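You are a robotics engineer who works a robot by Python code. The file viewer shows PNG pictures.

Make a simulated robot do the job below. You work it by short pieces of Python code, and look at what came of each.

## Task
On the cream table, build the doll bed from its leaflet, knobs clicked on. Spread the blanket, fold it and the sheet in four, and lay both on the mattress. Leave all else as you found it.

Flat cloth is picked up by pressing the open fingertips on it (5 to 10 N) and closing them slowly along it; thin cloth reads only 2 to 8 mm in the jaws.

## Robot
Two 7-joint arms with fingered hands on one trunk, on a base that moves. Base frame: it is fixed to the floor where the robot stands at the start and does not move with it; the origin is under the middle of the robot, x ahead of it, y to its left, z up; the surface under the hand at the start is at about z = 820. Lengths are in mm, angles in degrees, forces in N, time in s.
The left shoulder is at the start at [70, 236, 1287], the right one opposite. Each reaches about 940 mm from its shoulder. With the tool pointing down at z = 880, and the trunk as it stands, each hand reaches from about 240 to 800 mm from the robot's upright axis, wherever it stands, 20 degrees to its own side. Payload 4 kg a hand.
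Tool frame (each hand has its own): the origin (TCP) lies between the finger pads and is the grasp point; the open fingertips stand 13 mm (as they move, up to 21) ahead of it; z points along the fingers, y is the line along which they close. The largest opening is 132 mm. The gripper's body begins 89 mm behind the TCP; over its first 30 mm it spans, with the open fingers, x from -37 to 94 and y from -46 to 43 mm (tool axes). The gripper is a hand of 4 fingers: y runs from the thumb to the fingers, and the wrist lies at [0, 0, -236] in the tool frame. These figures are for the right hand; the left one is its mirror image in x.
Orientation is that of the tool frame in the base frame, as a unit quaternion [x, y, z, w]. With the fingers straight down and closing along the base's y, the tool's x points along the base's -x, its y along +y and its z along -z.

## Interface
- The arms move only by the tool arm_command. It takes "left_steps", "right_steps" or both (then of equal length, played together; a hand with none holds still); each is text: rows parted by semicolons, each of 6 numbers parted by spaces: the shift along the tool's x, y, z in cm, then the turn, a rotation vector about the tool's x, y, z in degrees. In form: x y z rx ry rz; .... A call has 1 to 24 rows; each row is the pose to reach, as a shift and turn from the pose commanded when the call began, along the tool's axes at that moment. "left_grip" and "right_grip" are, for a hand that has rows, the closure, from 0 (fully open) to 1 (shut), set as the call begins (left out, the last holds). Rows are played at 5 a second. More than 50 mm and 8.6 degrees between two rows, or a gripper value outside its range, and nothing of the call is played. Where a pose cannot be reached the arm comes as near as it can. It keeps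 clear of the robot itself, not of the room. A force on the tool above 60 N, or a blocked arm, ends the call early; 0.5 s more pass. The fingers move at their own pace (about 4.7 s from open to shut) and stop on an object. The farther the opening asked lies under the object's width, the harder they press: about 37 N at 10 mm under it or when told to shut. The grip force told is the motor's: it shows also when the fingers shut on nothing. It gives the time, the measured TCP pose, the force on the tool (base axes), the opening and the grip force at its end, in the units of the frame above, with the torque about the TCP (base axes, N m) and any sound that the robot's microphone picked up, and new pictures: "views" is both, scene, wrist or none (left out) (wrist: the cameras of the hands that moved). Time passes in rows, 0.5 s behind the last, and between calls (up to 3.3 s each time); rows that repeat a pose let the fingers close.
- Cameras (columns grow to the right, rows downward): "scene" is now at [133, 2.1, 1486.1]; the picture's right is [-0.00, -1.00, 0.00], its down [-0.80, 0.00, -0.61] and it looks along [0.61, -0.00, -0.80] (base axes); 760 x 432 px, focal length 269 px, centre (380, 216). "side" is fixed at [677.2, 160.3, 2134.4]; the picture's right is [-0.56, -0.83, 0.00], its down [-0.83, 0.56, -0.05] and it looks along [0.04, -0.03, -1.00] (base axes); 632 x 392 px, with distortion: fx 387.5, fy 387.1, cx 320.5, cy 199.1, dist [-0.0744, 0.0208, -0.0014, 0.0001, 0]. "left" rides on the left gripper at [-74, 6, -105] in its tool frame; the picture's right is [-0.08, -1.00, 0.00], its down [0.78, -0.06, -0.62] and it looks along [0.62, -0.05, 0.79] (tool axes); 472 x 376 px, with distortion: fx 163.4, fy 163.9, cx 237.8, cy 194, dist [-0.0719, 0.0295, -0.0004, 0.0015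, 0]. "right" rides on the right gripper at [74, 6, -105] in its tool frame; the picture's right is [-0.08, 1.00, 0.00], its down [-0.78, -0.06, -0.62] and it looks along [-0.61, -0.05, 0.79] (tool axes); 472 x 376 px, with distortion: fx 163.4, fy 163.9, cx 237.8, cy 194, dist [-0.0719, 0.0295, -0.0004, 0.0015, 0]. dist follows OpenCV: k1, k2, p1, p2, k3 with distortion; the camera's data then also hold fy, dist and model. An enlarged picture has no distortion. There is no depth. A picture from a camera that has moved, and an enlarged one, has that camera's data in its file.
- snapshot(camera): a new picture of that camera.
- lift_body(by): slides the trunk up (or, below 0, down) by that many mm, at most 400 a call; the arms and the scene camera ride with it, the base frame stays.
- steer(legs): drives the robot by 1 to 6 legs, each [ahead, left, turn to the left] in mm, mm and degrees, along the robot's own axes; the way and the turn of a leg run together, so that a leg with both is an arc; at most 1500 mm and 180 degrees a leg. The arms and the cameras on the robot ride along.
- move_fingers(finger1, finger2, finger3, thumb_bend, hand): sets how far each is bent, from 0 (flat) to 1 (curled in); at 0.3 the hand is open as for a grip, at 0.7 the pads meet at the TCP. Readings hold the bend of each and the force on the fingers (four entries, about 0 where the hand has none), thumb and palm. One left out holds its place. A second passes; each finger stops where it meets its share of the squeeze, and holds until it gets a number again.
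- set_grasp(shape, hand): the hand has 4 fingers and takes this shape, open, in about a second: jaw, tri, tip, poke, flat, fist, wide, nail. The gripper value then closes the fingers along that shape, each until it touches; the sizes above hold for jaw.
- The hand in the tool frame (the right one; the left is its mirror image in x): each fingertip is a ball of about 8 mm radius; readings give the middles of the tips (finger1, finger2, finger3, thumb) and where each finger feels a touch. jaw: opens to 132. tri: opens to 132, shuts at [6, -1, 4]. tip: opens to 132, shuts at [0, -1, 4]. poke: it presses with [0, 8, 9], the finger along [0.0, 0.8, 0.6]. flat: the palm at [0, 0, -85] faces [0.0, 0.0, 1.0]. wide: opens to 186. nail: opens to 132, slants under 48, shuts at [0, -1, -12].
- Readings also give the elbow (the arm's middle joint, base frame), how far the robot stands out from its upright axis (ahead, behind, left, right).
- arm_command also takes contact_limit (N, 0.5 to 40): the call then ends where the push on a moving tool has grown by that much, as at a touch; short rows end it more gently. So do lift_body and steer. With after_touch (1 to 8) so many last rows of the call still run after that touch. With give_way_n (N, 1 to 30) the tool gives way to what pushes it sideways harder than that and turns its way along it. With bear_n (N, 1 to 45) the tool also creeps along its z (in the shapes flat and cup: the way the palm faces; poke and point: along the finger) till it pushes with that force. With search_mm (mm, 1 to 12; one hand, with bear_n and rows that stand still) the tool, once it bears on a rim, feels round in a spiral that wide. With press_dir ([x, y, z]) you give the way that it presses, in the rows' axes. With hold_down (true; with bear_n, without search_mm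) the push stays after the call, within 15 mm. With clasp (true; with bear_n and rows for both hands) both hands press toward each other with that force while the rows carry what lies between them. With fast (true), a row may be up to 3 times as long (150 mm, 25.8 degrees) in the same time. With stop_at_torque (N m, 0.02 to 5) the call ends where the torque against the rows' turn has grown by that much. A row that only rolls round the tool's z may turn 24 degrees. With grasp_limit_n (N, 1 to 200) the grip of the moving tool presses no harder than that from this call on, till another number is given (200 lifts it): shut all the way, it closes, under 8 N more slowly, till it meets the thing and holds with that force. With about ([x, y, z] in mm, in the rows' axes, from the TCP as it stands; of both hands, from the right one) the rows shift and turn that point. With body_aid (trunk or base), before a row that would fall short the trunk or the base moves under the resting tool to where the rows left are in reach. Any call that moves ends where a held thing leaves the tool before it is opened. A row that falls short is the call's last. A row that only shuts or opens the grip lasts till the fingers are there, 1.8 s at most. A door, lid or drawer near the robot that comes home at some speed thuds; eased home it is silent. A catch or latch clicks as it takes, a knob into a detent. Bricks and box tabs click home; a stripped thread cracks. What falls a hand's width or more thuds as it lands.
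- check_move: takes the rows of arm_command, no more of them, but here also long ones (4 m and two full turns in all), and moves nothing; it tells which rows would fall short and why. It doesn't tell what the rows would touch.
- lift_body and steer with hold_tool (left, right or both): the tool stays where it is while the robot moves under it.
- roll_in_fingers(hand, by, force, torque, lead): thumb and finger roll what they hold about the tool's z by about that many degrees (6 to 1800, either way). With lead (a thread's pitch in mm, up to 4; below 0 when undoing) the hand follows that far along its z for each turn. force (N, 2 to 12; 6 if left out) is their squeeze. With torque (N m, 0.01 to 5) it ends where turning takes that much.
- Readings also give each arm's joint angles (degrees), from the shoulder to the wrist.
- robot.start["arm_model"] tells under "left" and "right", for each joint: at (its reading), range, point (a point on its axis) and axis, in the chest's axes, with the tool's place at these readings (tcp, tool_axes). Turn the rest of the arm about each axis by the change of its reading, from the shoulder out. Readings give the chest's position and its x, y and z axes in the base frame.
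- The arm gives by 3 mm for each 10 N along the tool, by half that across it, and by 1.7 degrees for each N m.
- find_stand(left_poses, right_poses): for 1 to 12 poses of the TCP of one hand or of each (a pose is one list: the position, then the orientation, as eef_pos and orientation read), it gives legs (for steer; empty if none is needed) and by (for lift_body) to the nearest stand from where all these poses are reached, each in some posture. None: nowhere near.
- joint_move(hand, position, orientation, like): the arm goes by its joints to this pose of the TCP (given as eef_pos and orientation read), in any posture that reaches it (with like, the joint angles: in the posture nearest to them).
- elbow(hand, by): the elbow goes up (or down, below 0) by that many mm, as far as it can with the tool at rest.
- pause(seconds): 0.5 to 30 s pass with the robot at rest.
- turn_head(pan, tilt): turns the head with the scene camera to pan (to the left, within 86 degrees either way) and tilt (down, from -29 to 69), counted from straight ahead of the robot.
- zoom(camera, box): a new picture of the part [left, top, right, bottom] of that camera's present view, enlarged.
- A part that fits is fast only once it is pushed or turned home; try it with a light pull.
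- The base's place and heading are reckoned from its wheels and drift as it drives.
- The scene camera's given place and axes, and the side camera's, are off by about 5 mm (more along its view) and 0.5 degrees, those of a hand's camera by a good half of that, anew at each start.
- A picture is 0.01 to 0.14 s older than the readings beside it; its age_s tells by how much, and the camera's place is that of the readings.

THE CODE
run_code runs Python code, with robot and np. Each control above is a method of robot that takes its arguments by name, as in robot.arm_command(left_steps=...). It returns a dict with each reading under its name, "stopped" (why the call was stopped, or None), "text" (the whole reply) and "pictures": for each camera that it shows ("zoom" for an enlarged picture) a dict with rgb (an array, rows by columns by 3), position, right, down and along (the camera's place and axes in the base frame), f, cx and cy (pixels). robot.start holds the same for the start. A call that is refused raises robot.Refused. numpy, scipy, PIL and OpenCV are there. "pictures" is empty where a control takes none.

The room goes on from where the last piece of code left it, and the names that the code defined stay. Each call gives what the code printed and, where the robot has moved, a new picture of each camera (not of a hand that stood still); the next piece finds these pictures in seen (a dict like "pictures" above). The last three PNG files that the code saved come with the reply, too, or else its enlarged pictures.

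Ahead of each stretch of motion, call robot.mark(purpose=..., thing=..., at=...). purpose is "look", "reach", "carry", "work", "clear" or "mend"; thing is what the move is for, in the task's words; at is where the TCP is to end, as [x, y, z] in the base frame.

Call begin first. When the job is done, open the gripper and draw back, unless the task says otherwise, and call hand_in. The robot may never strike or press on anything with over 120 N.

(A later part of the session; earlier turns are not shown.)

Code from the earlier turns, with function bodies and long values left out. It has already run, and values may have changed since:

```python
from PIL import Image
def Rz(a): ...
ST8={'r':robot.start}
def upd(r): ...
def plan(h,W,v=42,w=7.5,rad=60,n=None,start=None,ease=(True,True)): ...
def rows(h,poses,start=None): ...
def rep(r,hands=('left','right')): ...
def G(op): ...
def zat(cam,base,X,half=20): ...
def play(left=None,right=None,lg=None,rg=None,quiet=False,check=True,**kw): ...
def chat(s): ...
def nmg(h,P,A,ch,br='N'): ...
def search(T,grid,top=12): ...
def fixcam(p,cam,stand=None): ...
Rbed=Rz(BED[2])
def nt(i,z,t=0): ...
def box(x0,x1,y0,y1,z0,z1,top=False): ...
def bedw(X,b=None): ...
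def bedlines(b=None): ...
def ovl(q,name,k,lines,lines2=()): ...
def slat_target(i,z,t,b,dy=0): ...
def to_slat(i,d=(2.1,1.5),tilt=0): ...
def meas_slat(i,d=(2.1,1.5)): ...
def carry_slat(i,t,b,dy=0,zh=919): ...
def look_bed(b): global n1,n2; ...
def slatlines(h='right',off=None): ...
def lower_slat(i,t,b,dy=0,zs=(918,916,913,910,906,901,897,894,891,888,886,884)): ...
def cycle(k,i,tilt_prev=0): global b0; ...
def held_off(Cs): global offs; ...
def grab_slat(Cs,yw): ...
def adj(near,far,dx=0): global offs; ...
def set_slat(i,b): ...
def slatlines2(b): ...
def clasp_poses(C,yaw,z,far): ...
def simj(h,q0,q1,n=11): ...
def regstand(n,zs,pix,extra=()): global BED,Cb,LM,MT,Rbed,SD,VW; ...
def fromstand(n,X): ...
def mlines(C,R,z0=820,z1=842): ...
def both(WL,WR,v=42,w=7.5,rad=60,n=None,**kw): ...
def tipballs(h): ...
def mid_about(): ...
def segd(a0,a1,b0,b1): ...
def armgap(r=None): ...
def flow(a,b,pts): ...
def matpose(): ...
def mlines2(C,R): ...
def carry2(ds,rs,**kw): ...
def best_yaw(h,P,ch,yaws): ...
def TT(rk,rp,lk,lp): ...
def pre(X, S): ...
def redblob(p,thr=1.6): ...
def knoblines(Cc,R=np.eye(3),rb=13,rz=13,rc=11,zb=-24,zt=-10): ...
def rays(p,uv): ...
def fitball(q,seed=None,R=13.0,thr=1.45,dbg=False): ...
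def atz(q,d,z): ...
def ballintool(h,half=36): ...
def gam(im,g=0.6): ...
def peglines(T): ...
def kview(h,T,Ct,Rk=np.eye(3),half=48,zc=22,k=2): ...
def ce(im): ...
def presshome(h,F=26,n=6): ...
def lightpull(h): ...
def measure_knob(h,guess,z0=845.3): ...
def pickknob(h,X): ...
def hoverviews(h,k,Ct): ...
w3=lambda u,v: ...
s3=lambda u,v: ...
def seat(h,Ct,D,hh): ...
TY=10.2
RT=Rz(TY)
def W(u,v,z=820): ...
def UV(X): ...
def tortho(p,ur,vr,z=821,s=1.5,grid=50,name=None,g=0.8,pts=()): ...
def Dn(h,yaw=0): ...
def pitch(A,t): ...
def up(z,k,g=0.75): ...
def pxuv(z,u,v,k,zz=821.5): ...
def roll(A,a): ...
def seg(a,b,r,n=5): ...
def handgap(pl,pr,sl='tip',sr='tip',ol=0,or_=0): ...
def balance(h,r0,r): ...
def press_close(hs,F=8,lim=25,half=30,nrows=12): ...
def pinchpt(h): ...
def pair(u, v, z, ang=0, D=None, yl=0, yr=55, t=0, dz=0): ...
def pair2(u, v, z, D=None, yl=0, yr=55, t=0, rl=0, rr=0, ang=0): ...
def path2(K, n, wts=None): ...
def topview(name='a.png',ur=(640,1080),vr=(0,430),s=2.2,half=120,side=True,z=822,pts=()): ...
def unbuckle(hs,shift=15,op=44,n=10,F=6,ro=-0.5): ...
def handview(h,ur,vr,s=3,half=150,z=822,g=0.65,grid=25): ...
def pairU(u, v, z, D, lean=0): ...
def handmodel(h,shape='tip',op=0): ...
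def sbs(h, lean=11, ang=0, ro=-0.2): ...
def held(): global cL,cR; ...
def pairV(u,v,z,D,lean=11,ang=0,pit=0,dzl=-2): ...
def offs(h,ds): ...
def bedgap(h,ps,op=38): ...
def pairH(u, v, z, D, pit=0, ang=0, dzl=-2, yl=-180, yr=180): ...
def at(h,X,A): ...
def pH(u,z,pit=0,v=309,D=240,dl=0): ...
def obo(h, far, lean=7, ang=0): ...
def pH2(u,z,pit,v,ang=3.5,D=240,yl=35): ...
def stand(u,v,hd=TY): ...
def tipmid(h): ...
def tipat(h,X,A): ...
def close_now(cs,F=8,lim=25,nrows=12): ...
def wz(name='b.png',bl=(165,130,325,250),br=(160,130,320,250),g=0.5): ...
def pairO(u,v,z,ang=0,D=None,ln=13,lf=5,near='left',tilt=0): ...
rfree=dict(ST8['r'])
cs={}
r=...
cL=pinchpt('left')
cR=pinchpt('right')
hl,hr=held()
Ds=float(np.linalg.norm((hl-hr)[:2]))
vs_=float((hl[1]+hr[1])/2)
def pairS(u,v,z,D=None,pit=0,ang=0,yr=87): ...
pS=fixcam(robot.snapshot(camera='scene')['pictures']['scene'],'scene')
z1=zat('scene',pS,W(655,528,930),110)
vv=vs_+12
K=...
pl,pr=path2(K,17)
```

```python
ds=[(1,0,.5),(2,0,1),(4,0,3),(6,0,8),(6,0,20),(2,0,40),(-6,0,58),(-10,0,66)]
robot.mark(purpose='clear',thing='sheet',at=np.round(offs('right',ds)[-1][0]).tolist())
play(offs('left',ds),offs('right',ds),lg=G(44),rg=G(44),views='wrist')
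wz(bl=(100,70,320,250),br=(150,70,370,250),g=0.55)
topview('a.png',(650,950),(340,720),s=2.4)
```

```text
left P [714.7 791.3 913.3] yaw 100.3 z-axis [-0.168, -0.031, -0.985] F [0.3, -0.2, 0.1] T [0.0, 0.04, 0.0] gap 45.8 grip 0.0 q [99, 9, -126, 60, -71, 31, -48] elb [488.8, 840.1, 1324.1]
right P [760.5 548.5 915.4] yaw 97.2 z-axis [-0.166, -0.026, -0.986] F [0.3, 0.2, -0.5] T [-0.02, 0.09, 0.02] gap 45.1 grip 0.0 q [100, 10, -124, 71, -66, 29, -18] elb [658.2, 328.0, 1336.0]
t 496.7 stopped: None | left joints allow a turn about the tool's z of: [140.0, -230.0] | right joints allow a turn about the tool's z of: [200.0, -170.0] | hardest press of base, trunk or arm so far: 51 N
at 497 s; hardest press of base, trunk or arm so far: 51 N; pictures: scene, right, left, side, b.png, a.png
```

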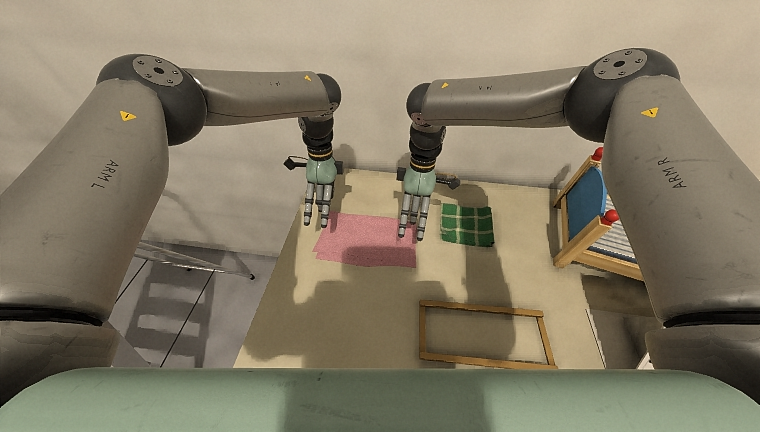

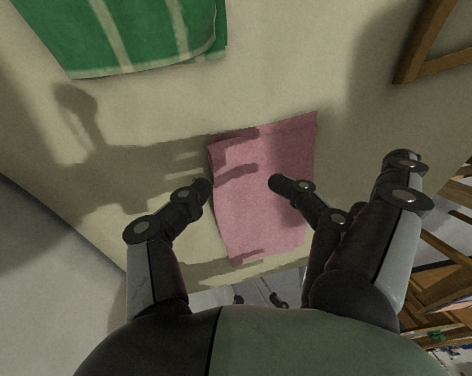

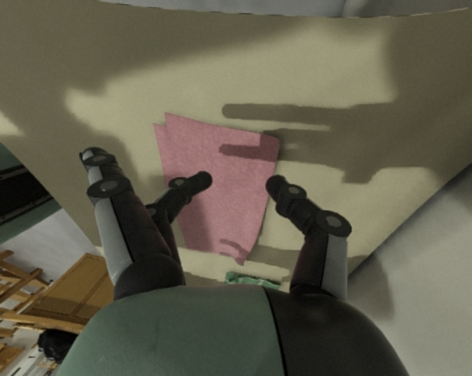

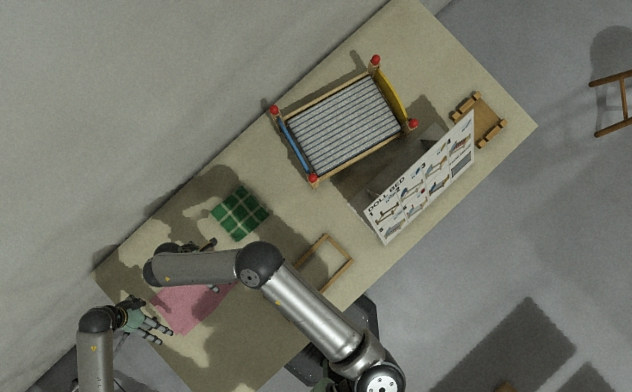

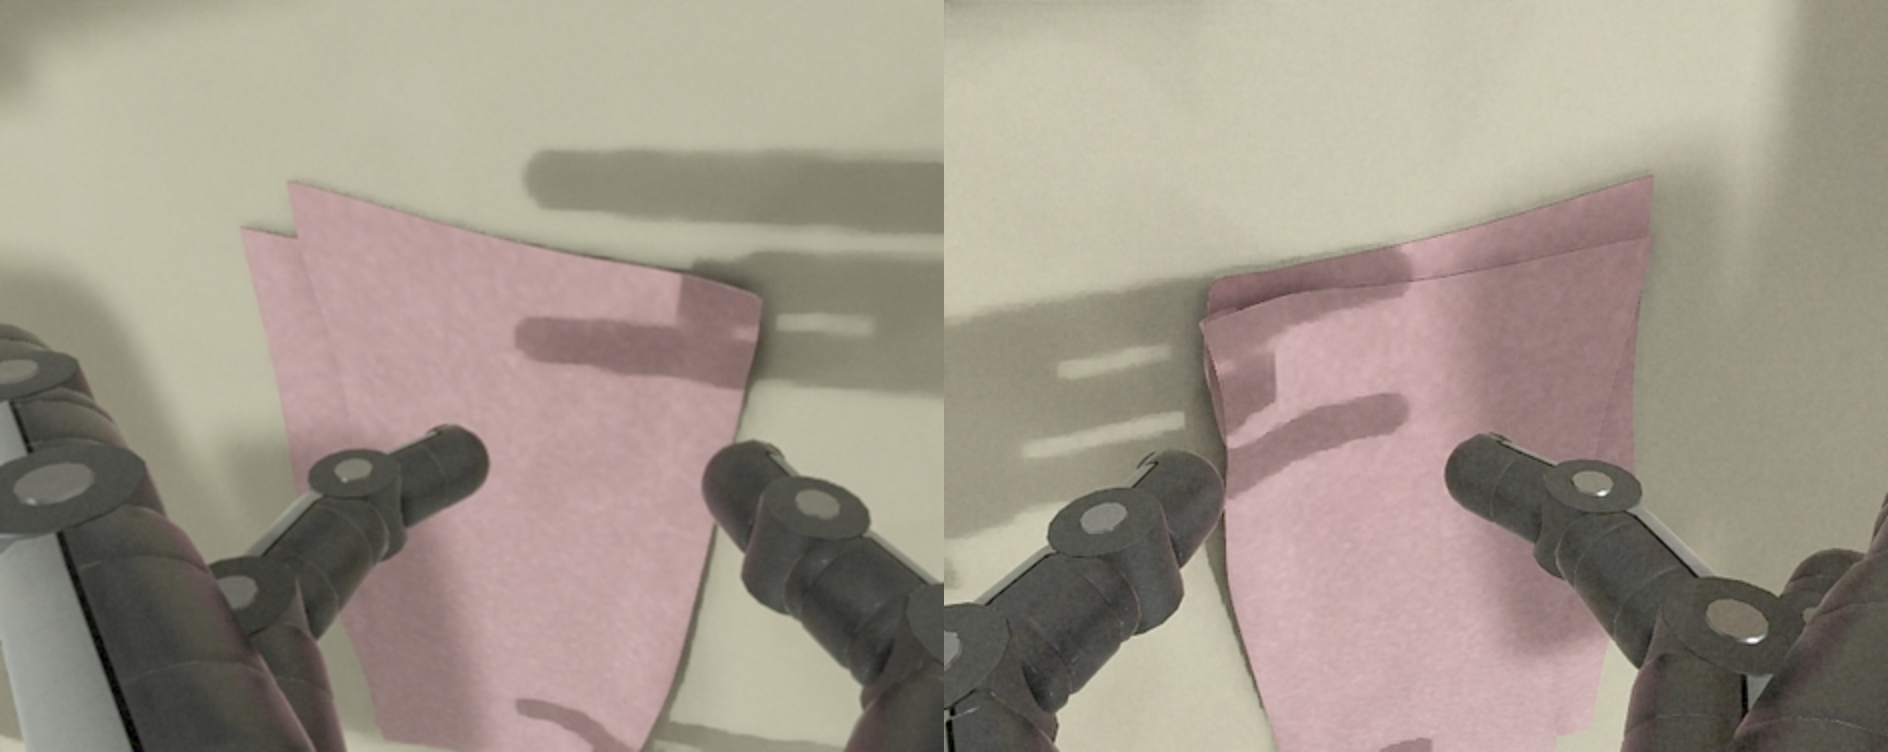

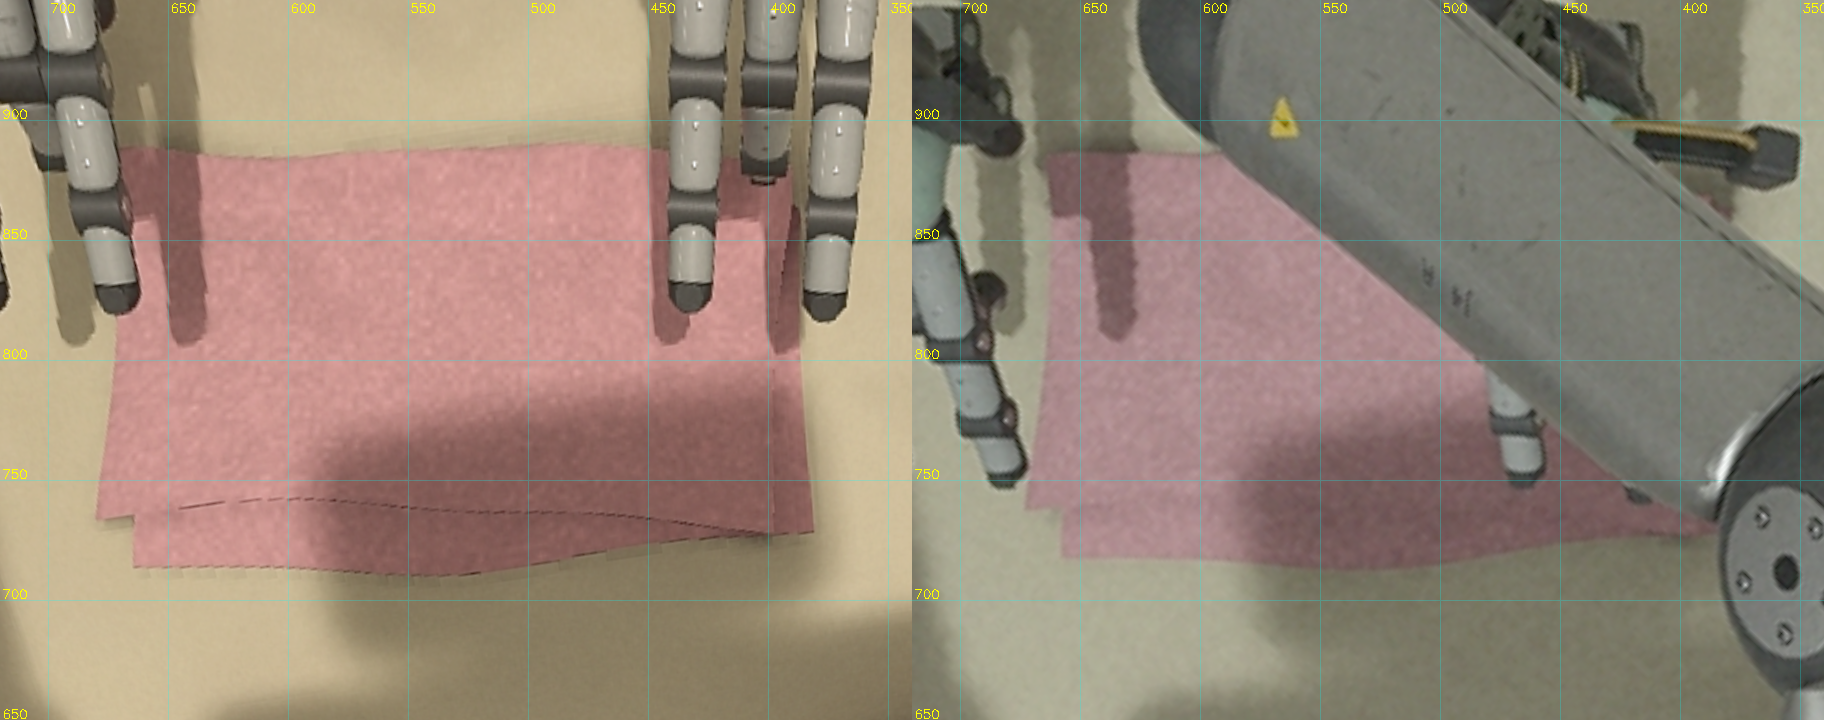

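```python
BA=float(np.degrees(np.arctan2(Rbed[1,0],Rbed[0,0])))-TY;print(BA)
def pairB(x,y,z,D,ln=3,lf=3,near='left',tilt=0):
    u,v,_=UV(bedw([x,y,z]));return pairO(u,v,z,BA,D,ln,lf,near,tilt)
for near in ('left','right'):
    T=[]
    for (y,z,t) in ((-152,1070,-15),(-85,1000,-15),(-20,942,-10)):
        p=pairB(0,y,z,143,near=near,tilt=t);T+=[('left',*p[0]),('right',*p[1])]
    print('sheet at foot, near',near)
    search(T,[(*np.round(stand(u0,v0,hd)).tolist(),cz) for u0 in (335,365) for v0 in (-320,-260,-200,-140) for hd in (-4,4,10) for cz in (1450,)],4)
ch=chat((*stand(260,413,TY+8),1290))
for near in('left','right'):
    print(near,[[round(nmg(h,*p,ch)) for h,p in zip(('left','right'),pairO(798,531,z,0,143,3,3,near))] for z in (836,1000)])
```

```text
-13.671502860731298
sheet at foot, near left
14.2 (384.0, -73.0, 10.0, 1450) [17, 14, 25, 15, 28, 19]
14.2 (384.0, -73.0, 4.0, 1450) [22, 14, 29, 15, 31, 15]
13.6 (395.0, -132.0, 10.0, 1450) [24, 14, 32, 16, 31, 15]
12.6 (354.0, -78.0, 10.0, 1450) [17, 13, 25, 14, 27, 17]
9 feasible
sheet at foot, near right
14.2 (384.0, -73.0, -4.0, 1450) [23, 19, 29, 17, 30, 14]
14.1 (395.0, -132.0, 10.0, 1450) [14, 17, 20, 18, 21, 18]
14.0 (395.0, -132.0, 4.0, 1450) [21, 19, 28, 17, 29, 14]
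13.4 (354.0, -78.0, -4.0, 1450) [21, 18, 27, 16, 29, 13]
20 feasible
left [[25, 8], [24, 12]]
right [[20, 20], [19, 21]]
at 497 s; hardest press of base, trunk or arm so far: 51 N; pictures: none, as the robot has not moved
```

```python
WL=[(W(872,590,905),Dn('left',-140)),(W(872,529,876),obo('left',1,3))]
WR=[(W(740,440,908),Dn('right',45)),(W(726,529,874),obo('right',0,3))]
n=max(len(plan('left',WL)),len(plan('right',WR)))
a=plan('left',WL,n=n);b=plan('right',WR,n=n)
g=[handgap(x,y,ol=44,or_=44) for x,y in zip(a,b)];print(n,g)
robot.mark(purpose='reach',thing='sheet',at=np.round(W(727,531,838)).tolist())
if min(g)>=10:
    play(a,b,lg=G(46),rg=G(46),views='wrist');print(armgap())
    Image.fromarray(np.vstack([handview('left',(820,920),(360,700),s=4),handview('right',(680,780),(360,700),s=4)])).save('a.png')
    print(tipmid('left'),tipmid('right'))
```

```text
14 [101, 88, 78, 70, 62, 55, 47, 40, 33, 26, 20, 17, 18, 19]
Traceback (most recent call last):
  File "code222", line 8, in <module>
    play(a,b,lg=G(46),rg=G(46),views='wrist');print(armgap())
    ~~~~^^^^^^^^^^^^^^^^^^^^^^^^^^^^^^^^^^^^^
  File "code22", line 8, in play
    if 'short' in t and 'would fall short' in t: raise Short(t)
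                                                 ^^^^^^^^^^^^^^
Short: left hand would fall short: row 12, 13 (row 12: the arm would meet the other arm; short by 4.0 mm and 2.0 degrees; another posture of the arm reaches the last pose; with body_aid the robot looks for a place from which the rows are in reach)
left fingertips at the last pose, as now bent (base frame): [[770.0, 778.0, 884.0], [759.0, 705.0, 870.0], [724.0, 772.0, 888.0], [770.0, 644.0, 872.0]]
right fingertips at the last pose, as now bent (base frame): [[579.0, 746.0, 886.0], [615.0, 680.0, 870.0], [625.0, 752.0, 885.0], [626.0, 619.0, 872.0]]
at 497 s; hardest press of base, trunk or arm so far: 51 N; pictures: scene, side
```

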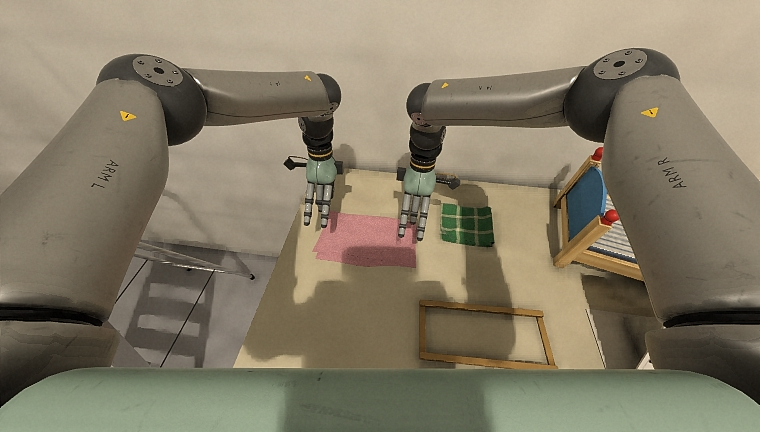

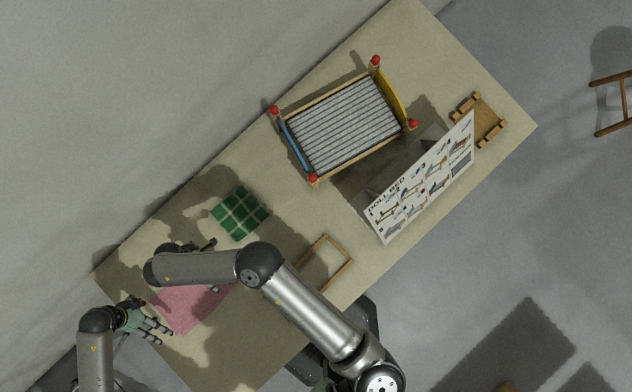

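```python
for ln,lf in ((9,4),(12,4),(12,6),(15,5)):
    WL=[(W(872,590,905),Dn('left',-140)),(W(872,529,876),obo('left',1,lf))]
    WR=[(W(735,440,908),obo('right',0,ln*.7,45)),(W(724,529,874),obo('right',0,ln))]
    n=max(len(plan('left',WL)),len(plan('right',WR)))
    a=plan('left',WL,n=n);b=plan('right',WR,n=n)
    a2=a+[(a[-1][0]-[0,0,40],a[-1][1])];b2=b+[(b[-1][0]-[0,0,40],b[-1][1])]
    print(ln,lf,n,robot.check_move(left_steps=rows('left',a2),right_steps=rows('right',b2))['text'][:150].split('\n')[0])
```

```text
9 4 14 left hand would fall short: row 14, 15 (row 14: the arm would meet the other arm; short by 4.0 mm and 3.0 degrees; another posture of the arm reaches 
12 4 14 every row is in reach
12 6 14 every row is in reach
15 5 14 every row is in reach
at 497 s; hardest press of base, trunk or arm so far: 51 N; pictures: scene, side
```

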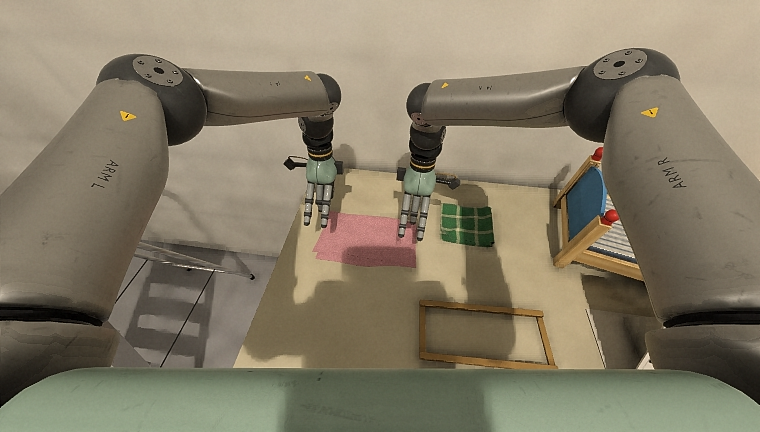

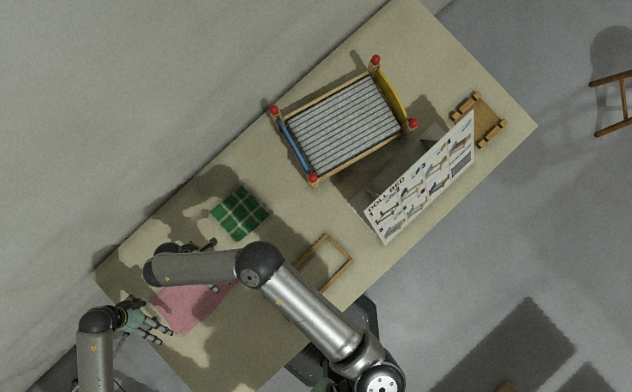

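```python
ln,lf=14,6
WL=[(W(872,590,905),Dn('left',-140)),(W(872,529,876),obo('left',1,lf))]
WR=[(W(735,440,908),obo('right',0,ln*.7,45)),(W(724,529,874),obo('right',0,ln))]
n=max(len(plan('left',WL)),len(plan('right',WR)))
a=plan('left',WL,n=n);b=plan('right',WR,n=n)
play(a,b,lg=G(46),rg=G(46),views='wrist');print(armgap())
Image.fromarray(np.vstack([handview('left',(820,920),(360,700),s=4),handview('right',(680,780),(360,700),s=4)])).save('a.png')
print(tipmid('left'),tipmid('right'))
```

```text
left P [764.8 674.8 875. ] yaw 10.3 z-axis [-0.107, -0.01, -0.994] F [0.3, -0.3, 0.2] T [0.02, 0.04, 0.0] gap 47.1 grip 0.0 q [93, -9, -132, 45, -64, 36, -129] elb [517.9, 733.0, 1287.0]
right P [618.3 649.9 874.7] yaw 10.0 z-axis [0.231, 0.046, -0.972] F [1.1, -1.0, -0.1] T [0.19, 0.19, 0.03] gap 46.7 grip 0.0 q [93, -1, -113, 97, -70, -13, 106] elb [638.9, 396.0, 1296.0]
t 500.1 stopped: None | left joints allow a turn about the tool's z of: [60.0, -10.0] | right joints allow a turn about the tool's z of: [40.0, -210.0] | hardest press of base, trunk or arm so far: 51 N
100
[871.8 528.1 870.6] [724.6 529.9 870.8]
at 500 s; hardest press of base, trunk or arm so far: 51 N; pictures: scene, right, left, side, a.png
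```

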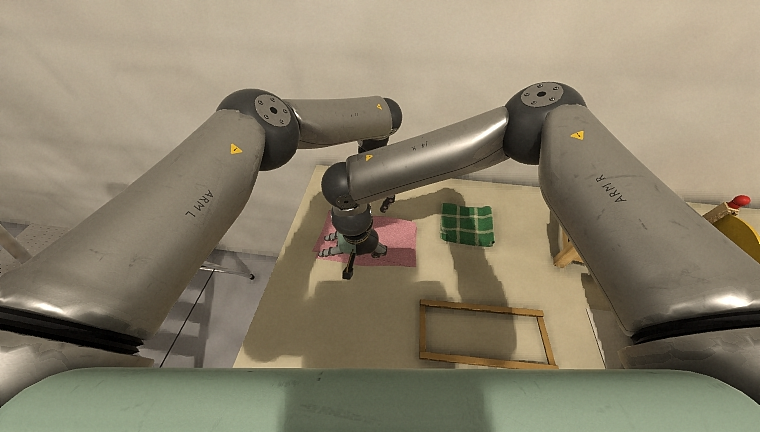

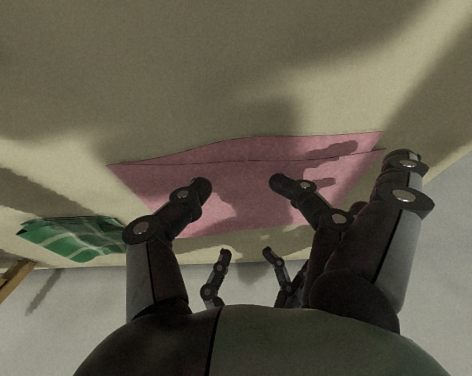

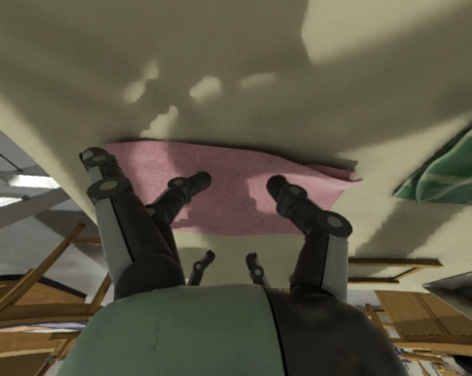

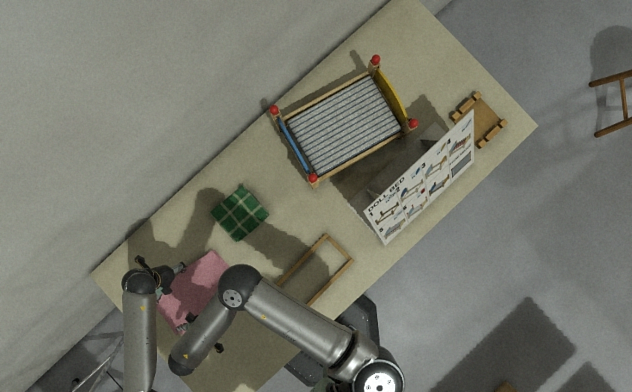

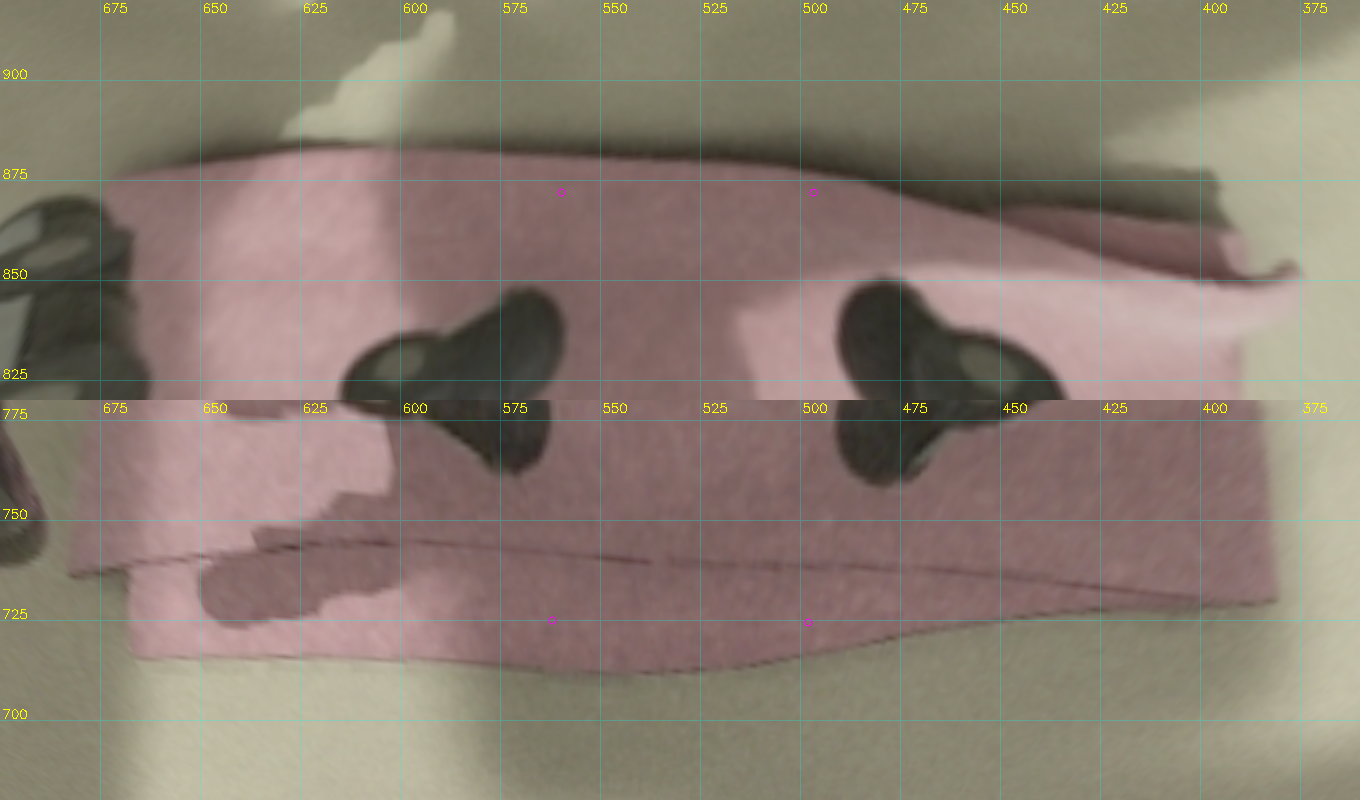

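```python
rfree=dict(ST8['r'])
tl=tipat('left',(869.5,532,828.5),obo('left',1,6));tr=tipat('right',(730,532,830.5),obo('right',0,18))
both([tl],[tr],n=5);print(armgap())
cs={}
for h in('left','right'):
    x,y,f=balance(h,rfree,ST8['r']);cs[h]=float(np.clip(-y/32*0.9,-1,1)) if f>2 else 0.;print(h,x,y,f,cs[h])
wz()
```

```text
left P [761.3 678.3 834.5] yaw 10.3 z-axis [-0.105, -0.017, -0.994] F [-0.5, 0.0, 5.8] T [0.16, 0.08, 0.02] gap 47.4 grip 0.1 q [88, -10, -135, 41, -60, 36, -129] elb [516.8, 728.0, 1257.0]
right P [622.4 652.2 837.5] yaw 10.3 z-axis [0.31, 0.054, -0.949] F [0.5, -2.0, 7.2] T [0.08, 0.19, 0.07] gap 47.1 grip 0.0 q [89, -4, -117, 94, -68, -20, 106] elb [631.0, 410.9, 1269.9]
t 501.5 stopped: None | right_touch: [-, [5.1, 29.8, 13.4], -, [5.9, -35.9, 14.1]] | left joints allow a turn about the tool's z of: [50.0, -40.0] | right joints allow a turn about the tool's z of: [70.0, -160.0] | hardest press of base, trunk or arm so far: 51 N
108
left -0.7741718940225257 24.718498670641097 5.6 -0.6952077751117809
right 5.773624310765695 -10.824550256013026 7.3 0.3044404759503664
at 501 s; hardest press of base, trunk or arm so far: 51 N; pictures: scene, right, left, side, b.png
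```

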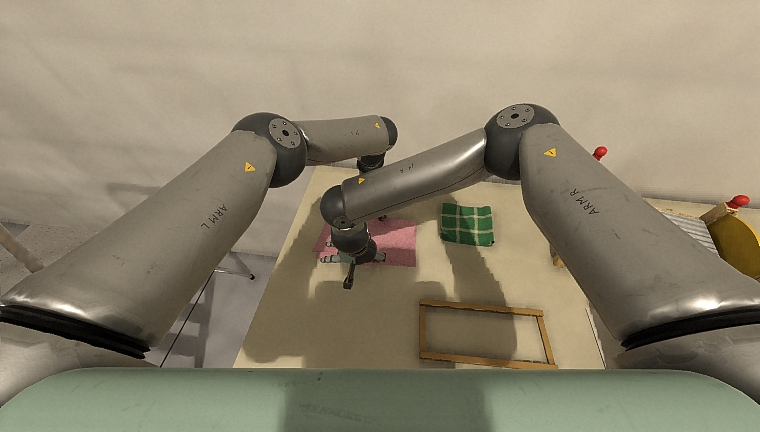

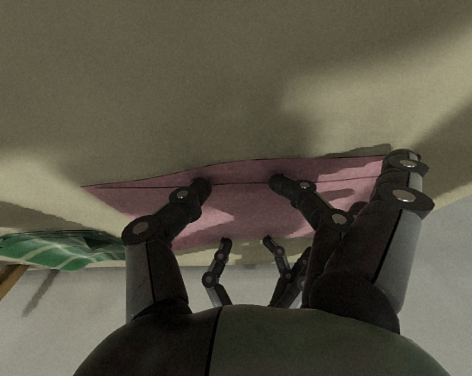

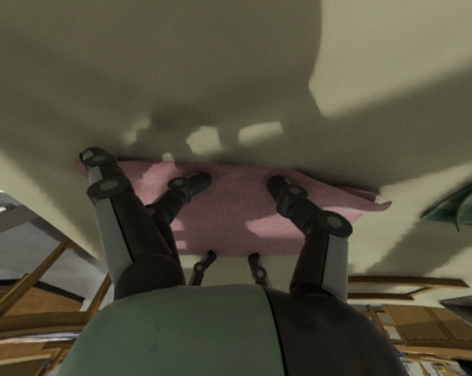

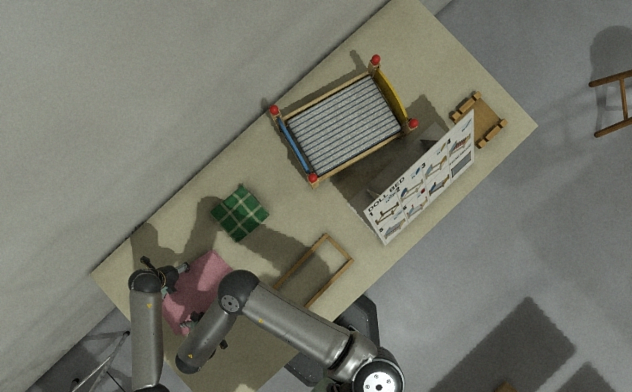

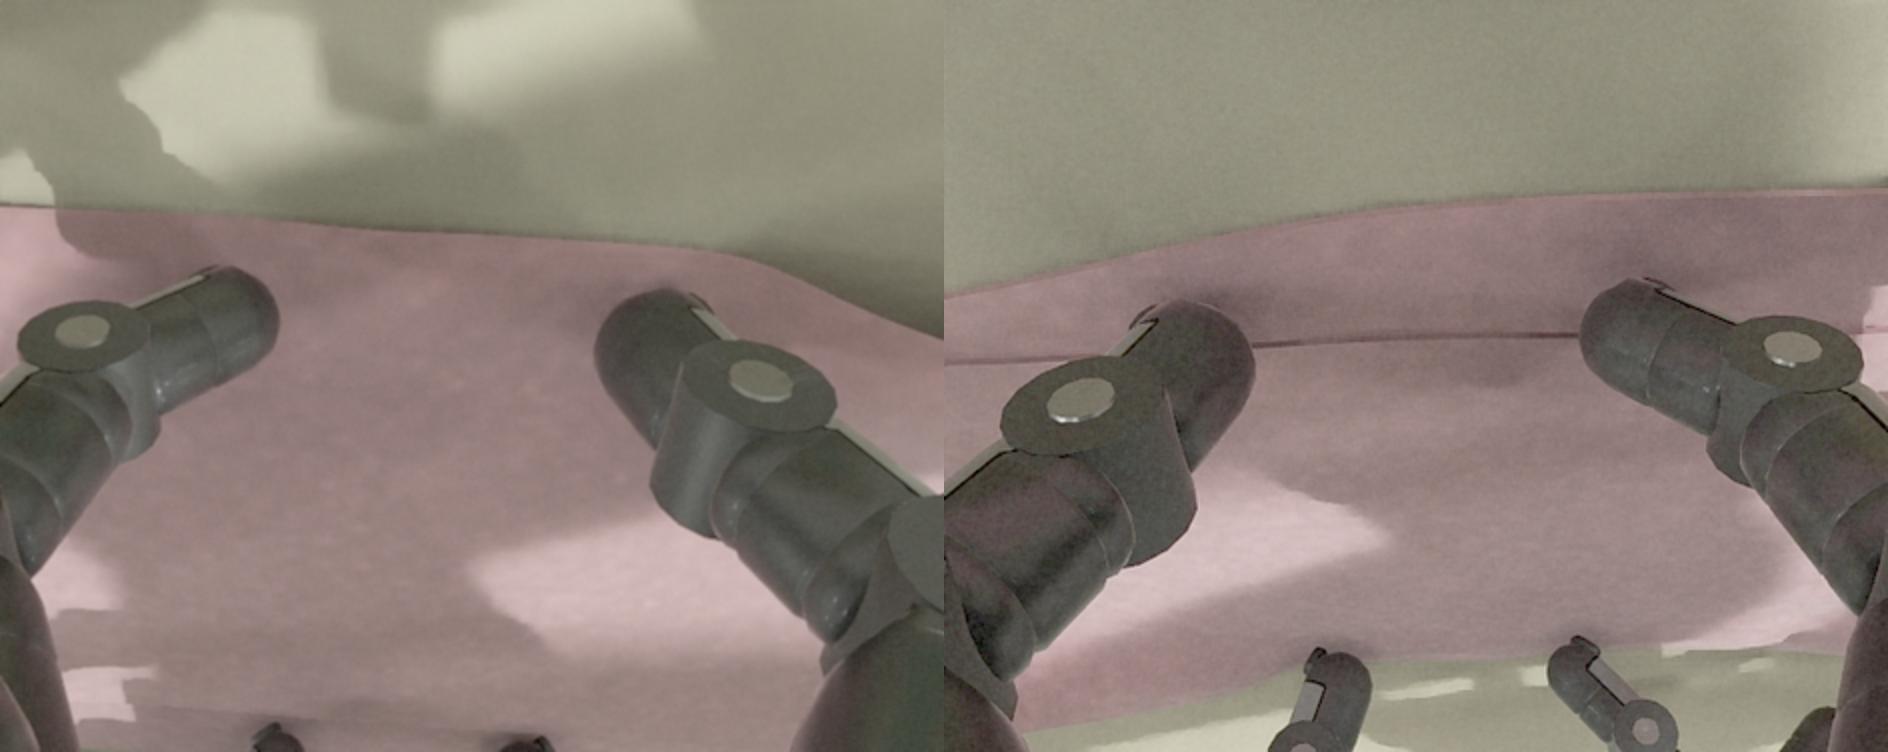

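```python
robot.mark(purpose='work',thing='sheet',at=np.round(W(730,532,1000)).tolist())
close_now({'left':-0.55,'right':0.3},F=8,nrows=12)
wz()
```

```text
left P [761.2 677.4 834.8] yaw 10.2 z-axis [-0.103, -0.019, -0.995] F [0.2, -1.0, 5.3] T [-0.07, 0.02, 0.01] gap 5.3 grip 24.8 q [89, -10, -135, 41, -60, 35, -129] elb [517.0, 728.9, 1258.0]
right P [622.3 653.3 839.3] yaw 10.5 z-axis [0.315, 0.046, -0.948] F [0.4, 0.4, 9.3] T [0.27, 0.19, 0.05] gap 0.0 grip 21.4 q [90, -4, -117, 94, -69, -20, 107] elb [629.9, 412.9, 1271.0]
t 504.4 stopped: None | left_mean force: [0.28, -0.81, 8.12] | right_mean force: [1.09, -1.98, 9.19] | right_touch: [-, [5.3, 7.5, 15.7], -, [6.1, -13.6, 16.2]] | left joints allow a turn about the tool's z of: [50.0, -30.0] | right joints allow a turn about the tool's z of: [70.0, -160.0] | hardest press of base, trunk or arm so far: 51 N
[0.1, 0.0, 0.1, 0.0, 0.0, 0.0] [[-22.9, 98.1, -8.2], [-0.5, 7.9, 4.5], [23.3, 99.5, -10.0], [0.1, -11.0, 3.7]]
[0.0, 6.8, 0.1, 0.0, 0.9, 0.0] [[23.3, 101.4, -11.8], [0.3, 8.0, 7.1], [-23.1, 99.1, -9.2], [0.0, -10.3, 5.0]]
at 505 s; hardest press of base, trunk or arm so far: 51 N; pictures: scene, right, left, side, b.png
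```

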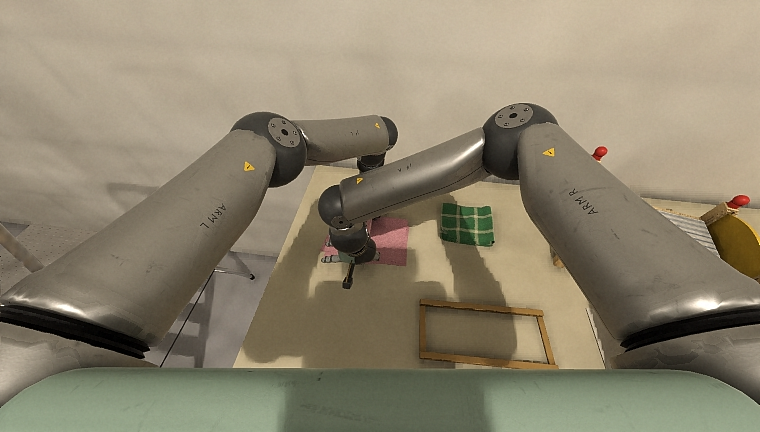

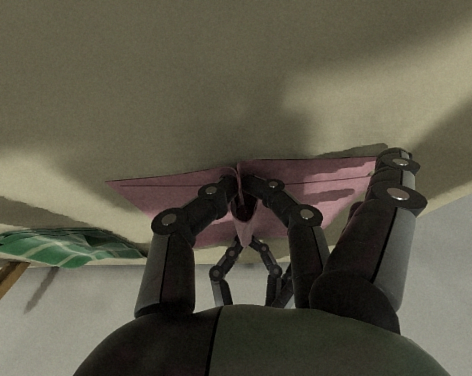

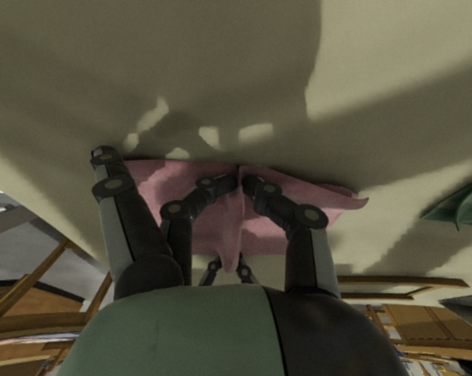

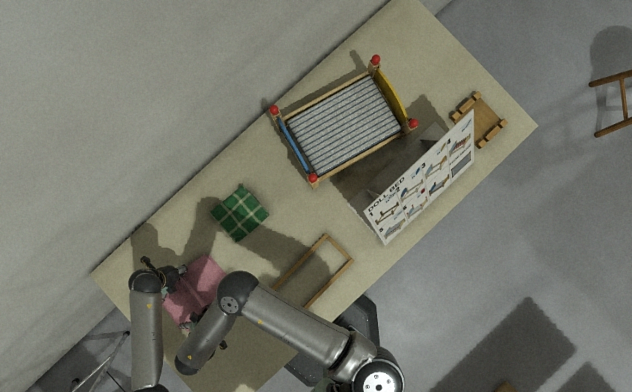

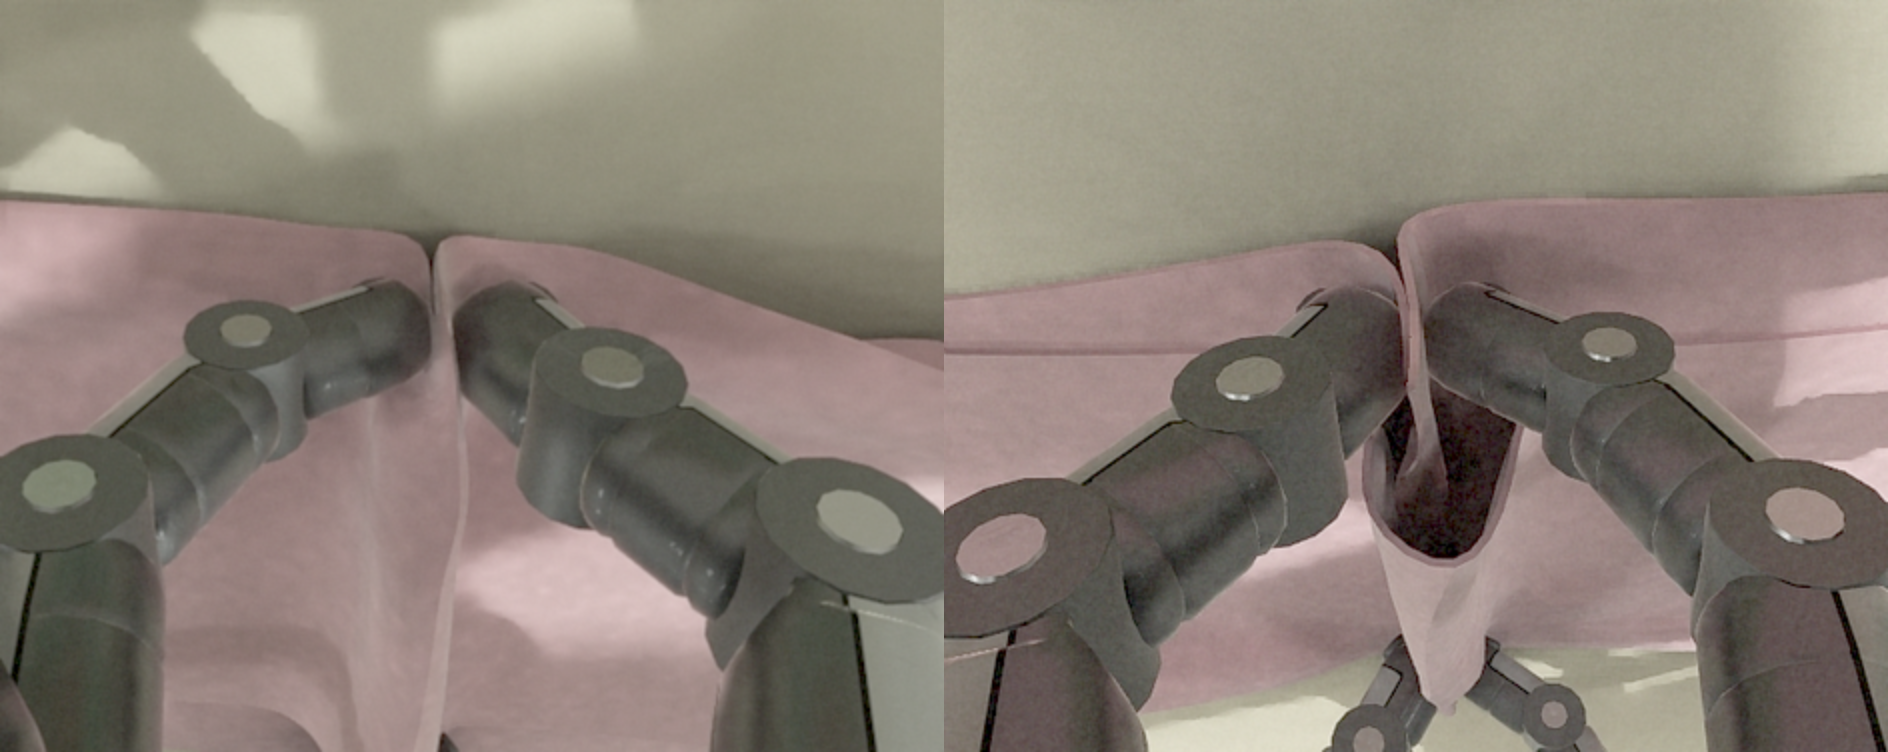

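```python
cL=pinchpt('left');cR=pinchpt('right');hl,hr=held();print(hl,hr)
Dsh=float(np.linalg.norm((hl-hr)[:2]));uc=float((hl[0]+hr[0])/2);print(Dsh,uc)
K=[pairO(uc,531,z,0,Dsh,ln,lf,'right') for z,ln,lf in ((850,18,6),(900,18,6),(950,17,6),(992,16,6))]
pl,pr=path2(K,11)
play(pl,pr,views='wrist');print(held(),armgap())
wz(bl=(170,80,310,200),br=(170,80,310,230))
```

```text
[868.9 530.3 830.7] [729.9 531.6 833.5]
138.96670113378505 799.4181744560015
left P [761.3 678.3 990.4] yaw 10.3 z-axis [-0.105, -0.017, -0.994] F [0.2, -0.2, -0.1] T [0.01, 0.05, 0.0] gap 5.3 grip 24.9 q [105, -5, -124, 53, -74, 37, -132] elb [508.0, 755.1, 1358.9]
right P [624.5 652.1 992.8] yaw 10.0 z-axis [0.263, 0.047, -0.964] F [1.3, -0.8, 0.0] T [0.16, 0.21, 0.03] gap 0.0 grip 11.3 q [113, -1, -112, 105, -69, 2, 113] elb [617.2, 389.1, 1411.1]
t 507.3 stopped: None | left joints allow a turn about the tool's z of: [60.0, -310.0] | right joints allow a turn about the tool's z of: [60.0, -210.0] | hardest press of base, trunk or arm so far: 51 N
(array([869. , 531.3, 987. ]), array([731.3, 530.8, 988.1])) 109
at 508 s; hardest press of base, trunk or arm so far: 51 N; pictures: scene, right, left, side, b.png
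```

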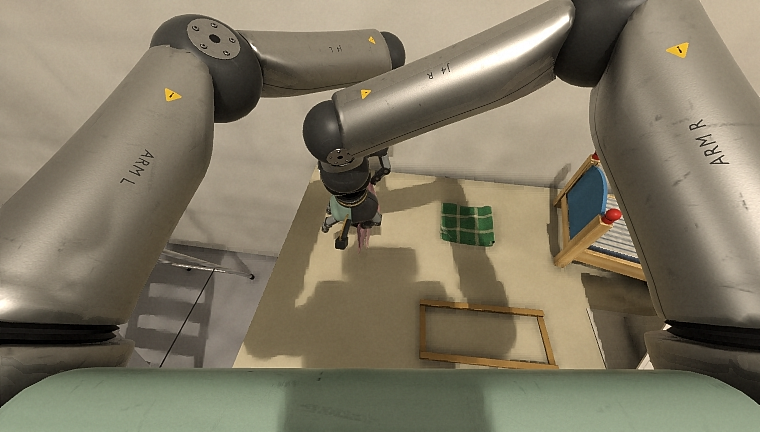

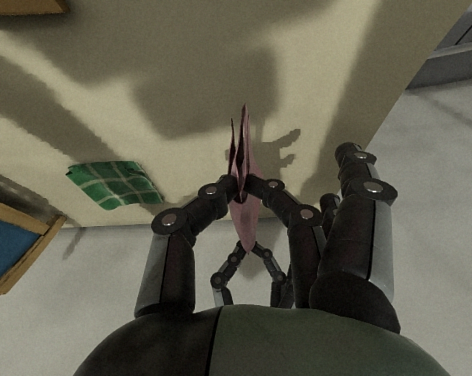

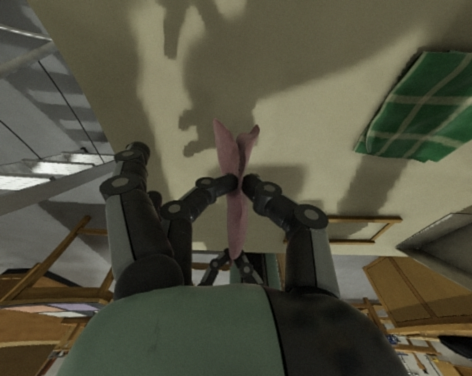

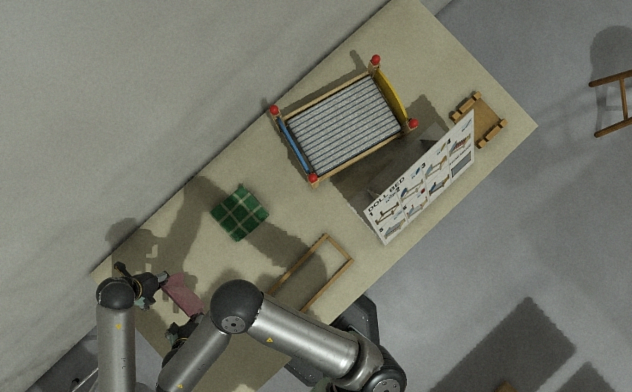

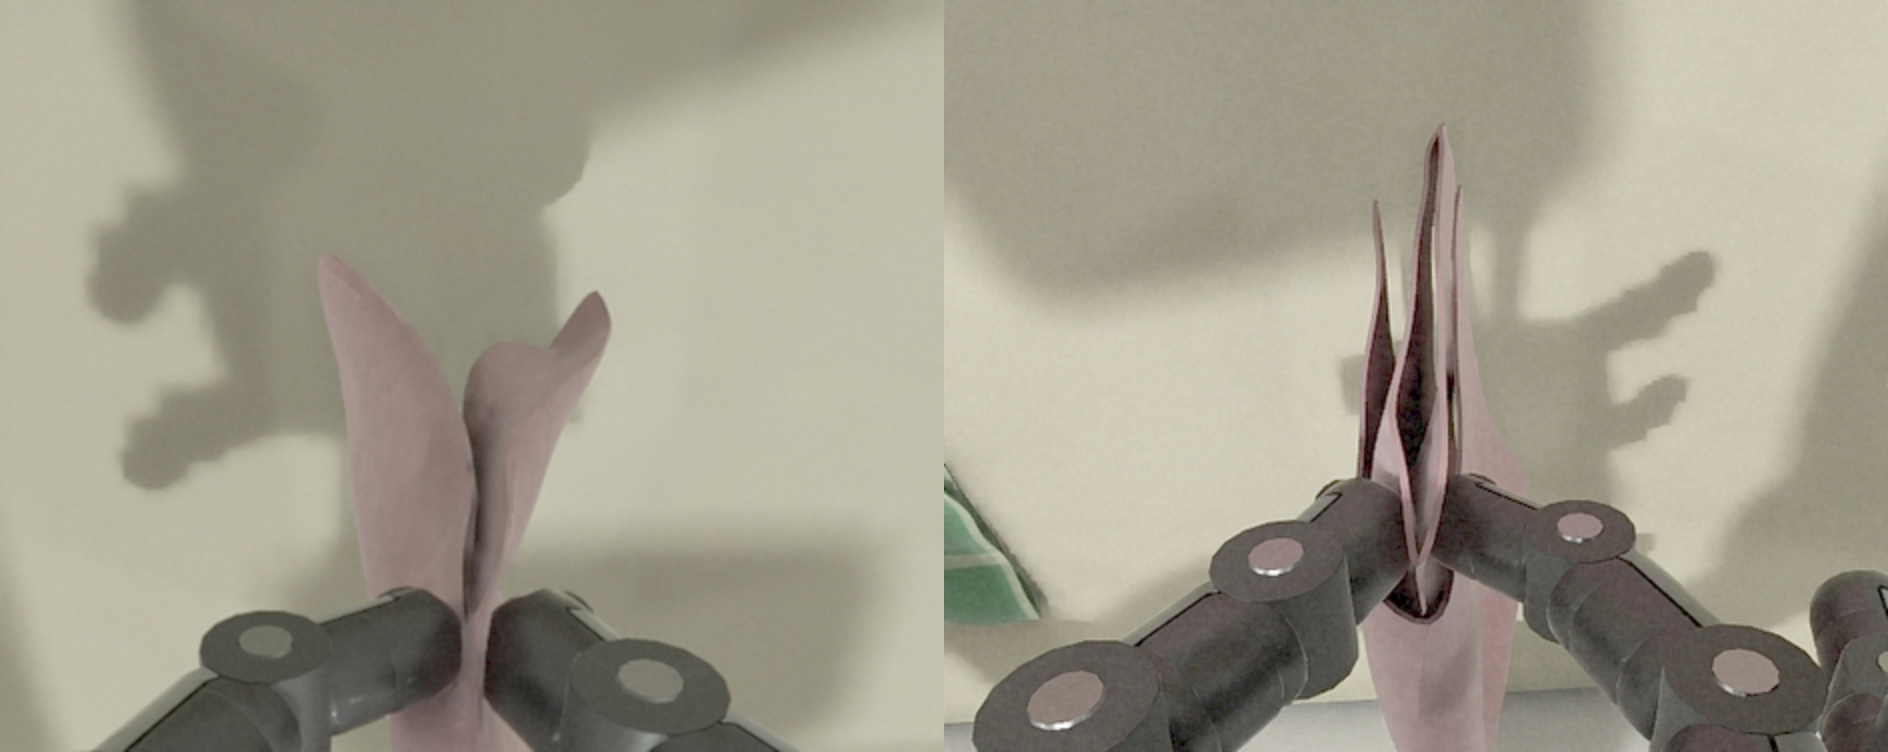

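```python
pD=fixcam(robot.snapshot(camera='side')['pictures']['side'],'side',0)
zd=fixcam(zat('side',pD,W(760,-280,900),130),'side',0)
Image.fromarray(np.hstack([tortho(zd,(450,1080),(-560,40),z=821,s=1.55,g=0.7),tortho(zd,(450,1080),(-560,40),z=917,s=1.55,g=0.7)])).save('a.png')
Image.fromarray(up(zd,2.4,0.7)).save('b.png')
```

```text
at 508 s; hardest press of base, trunk or arm so far: 51 N; pictures: a.png, b.png
```

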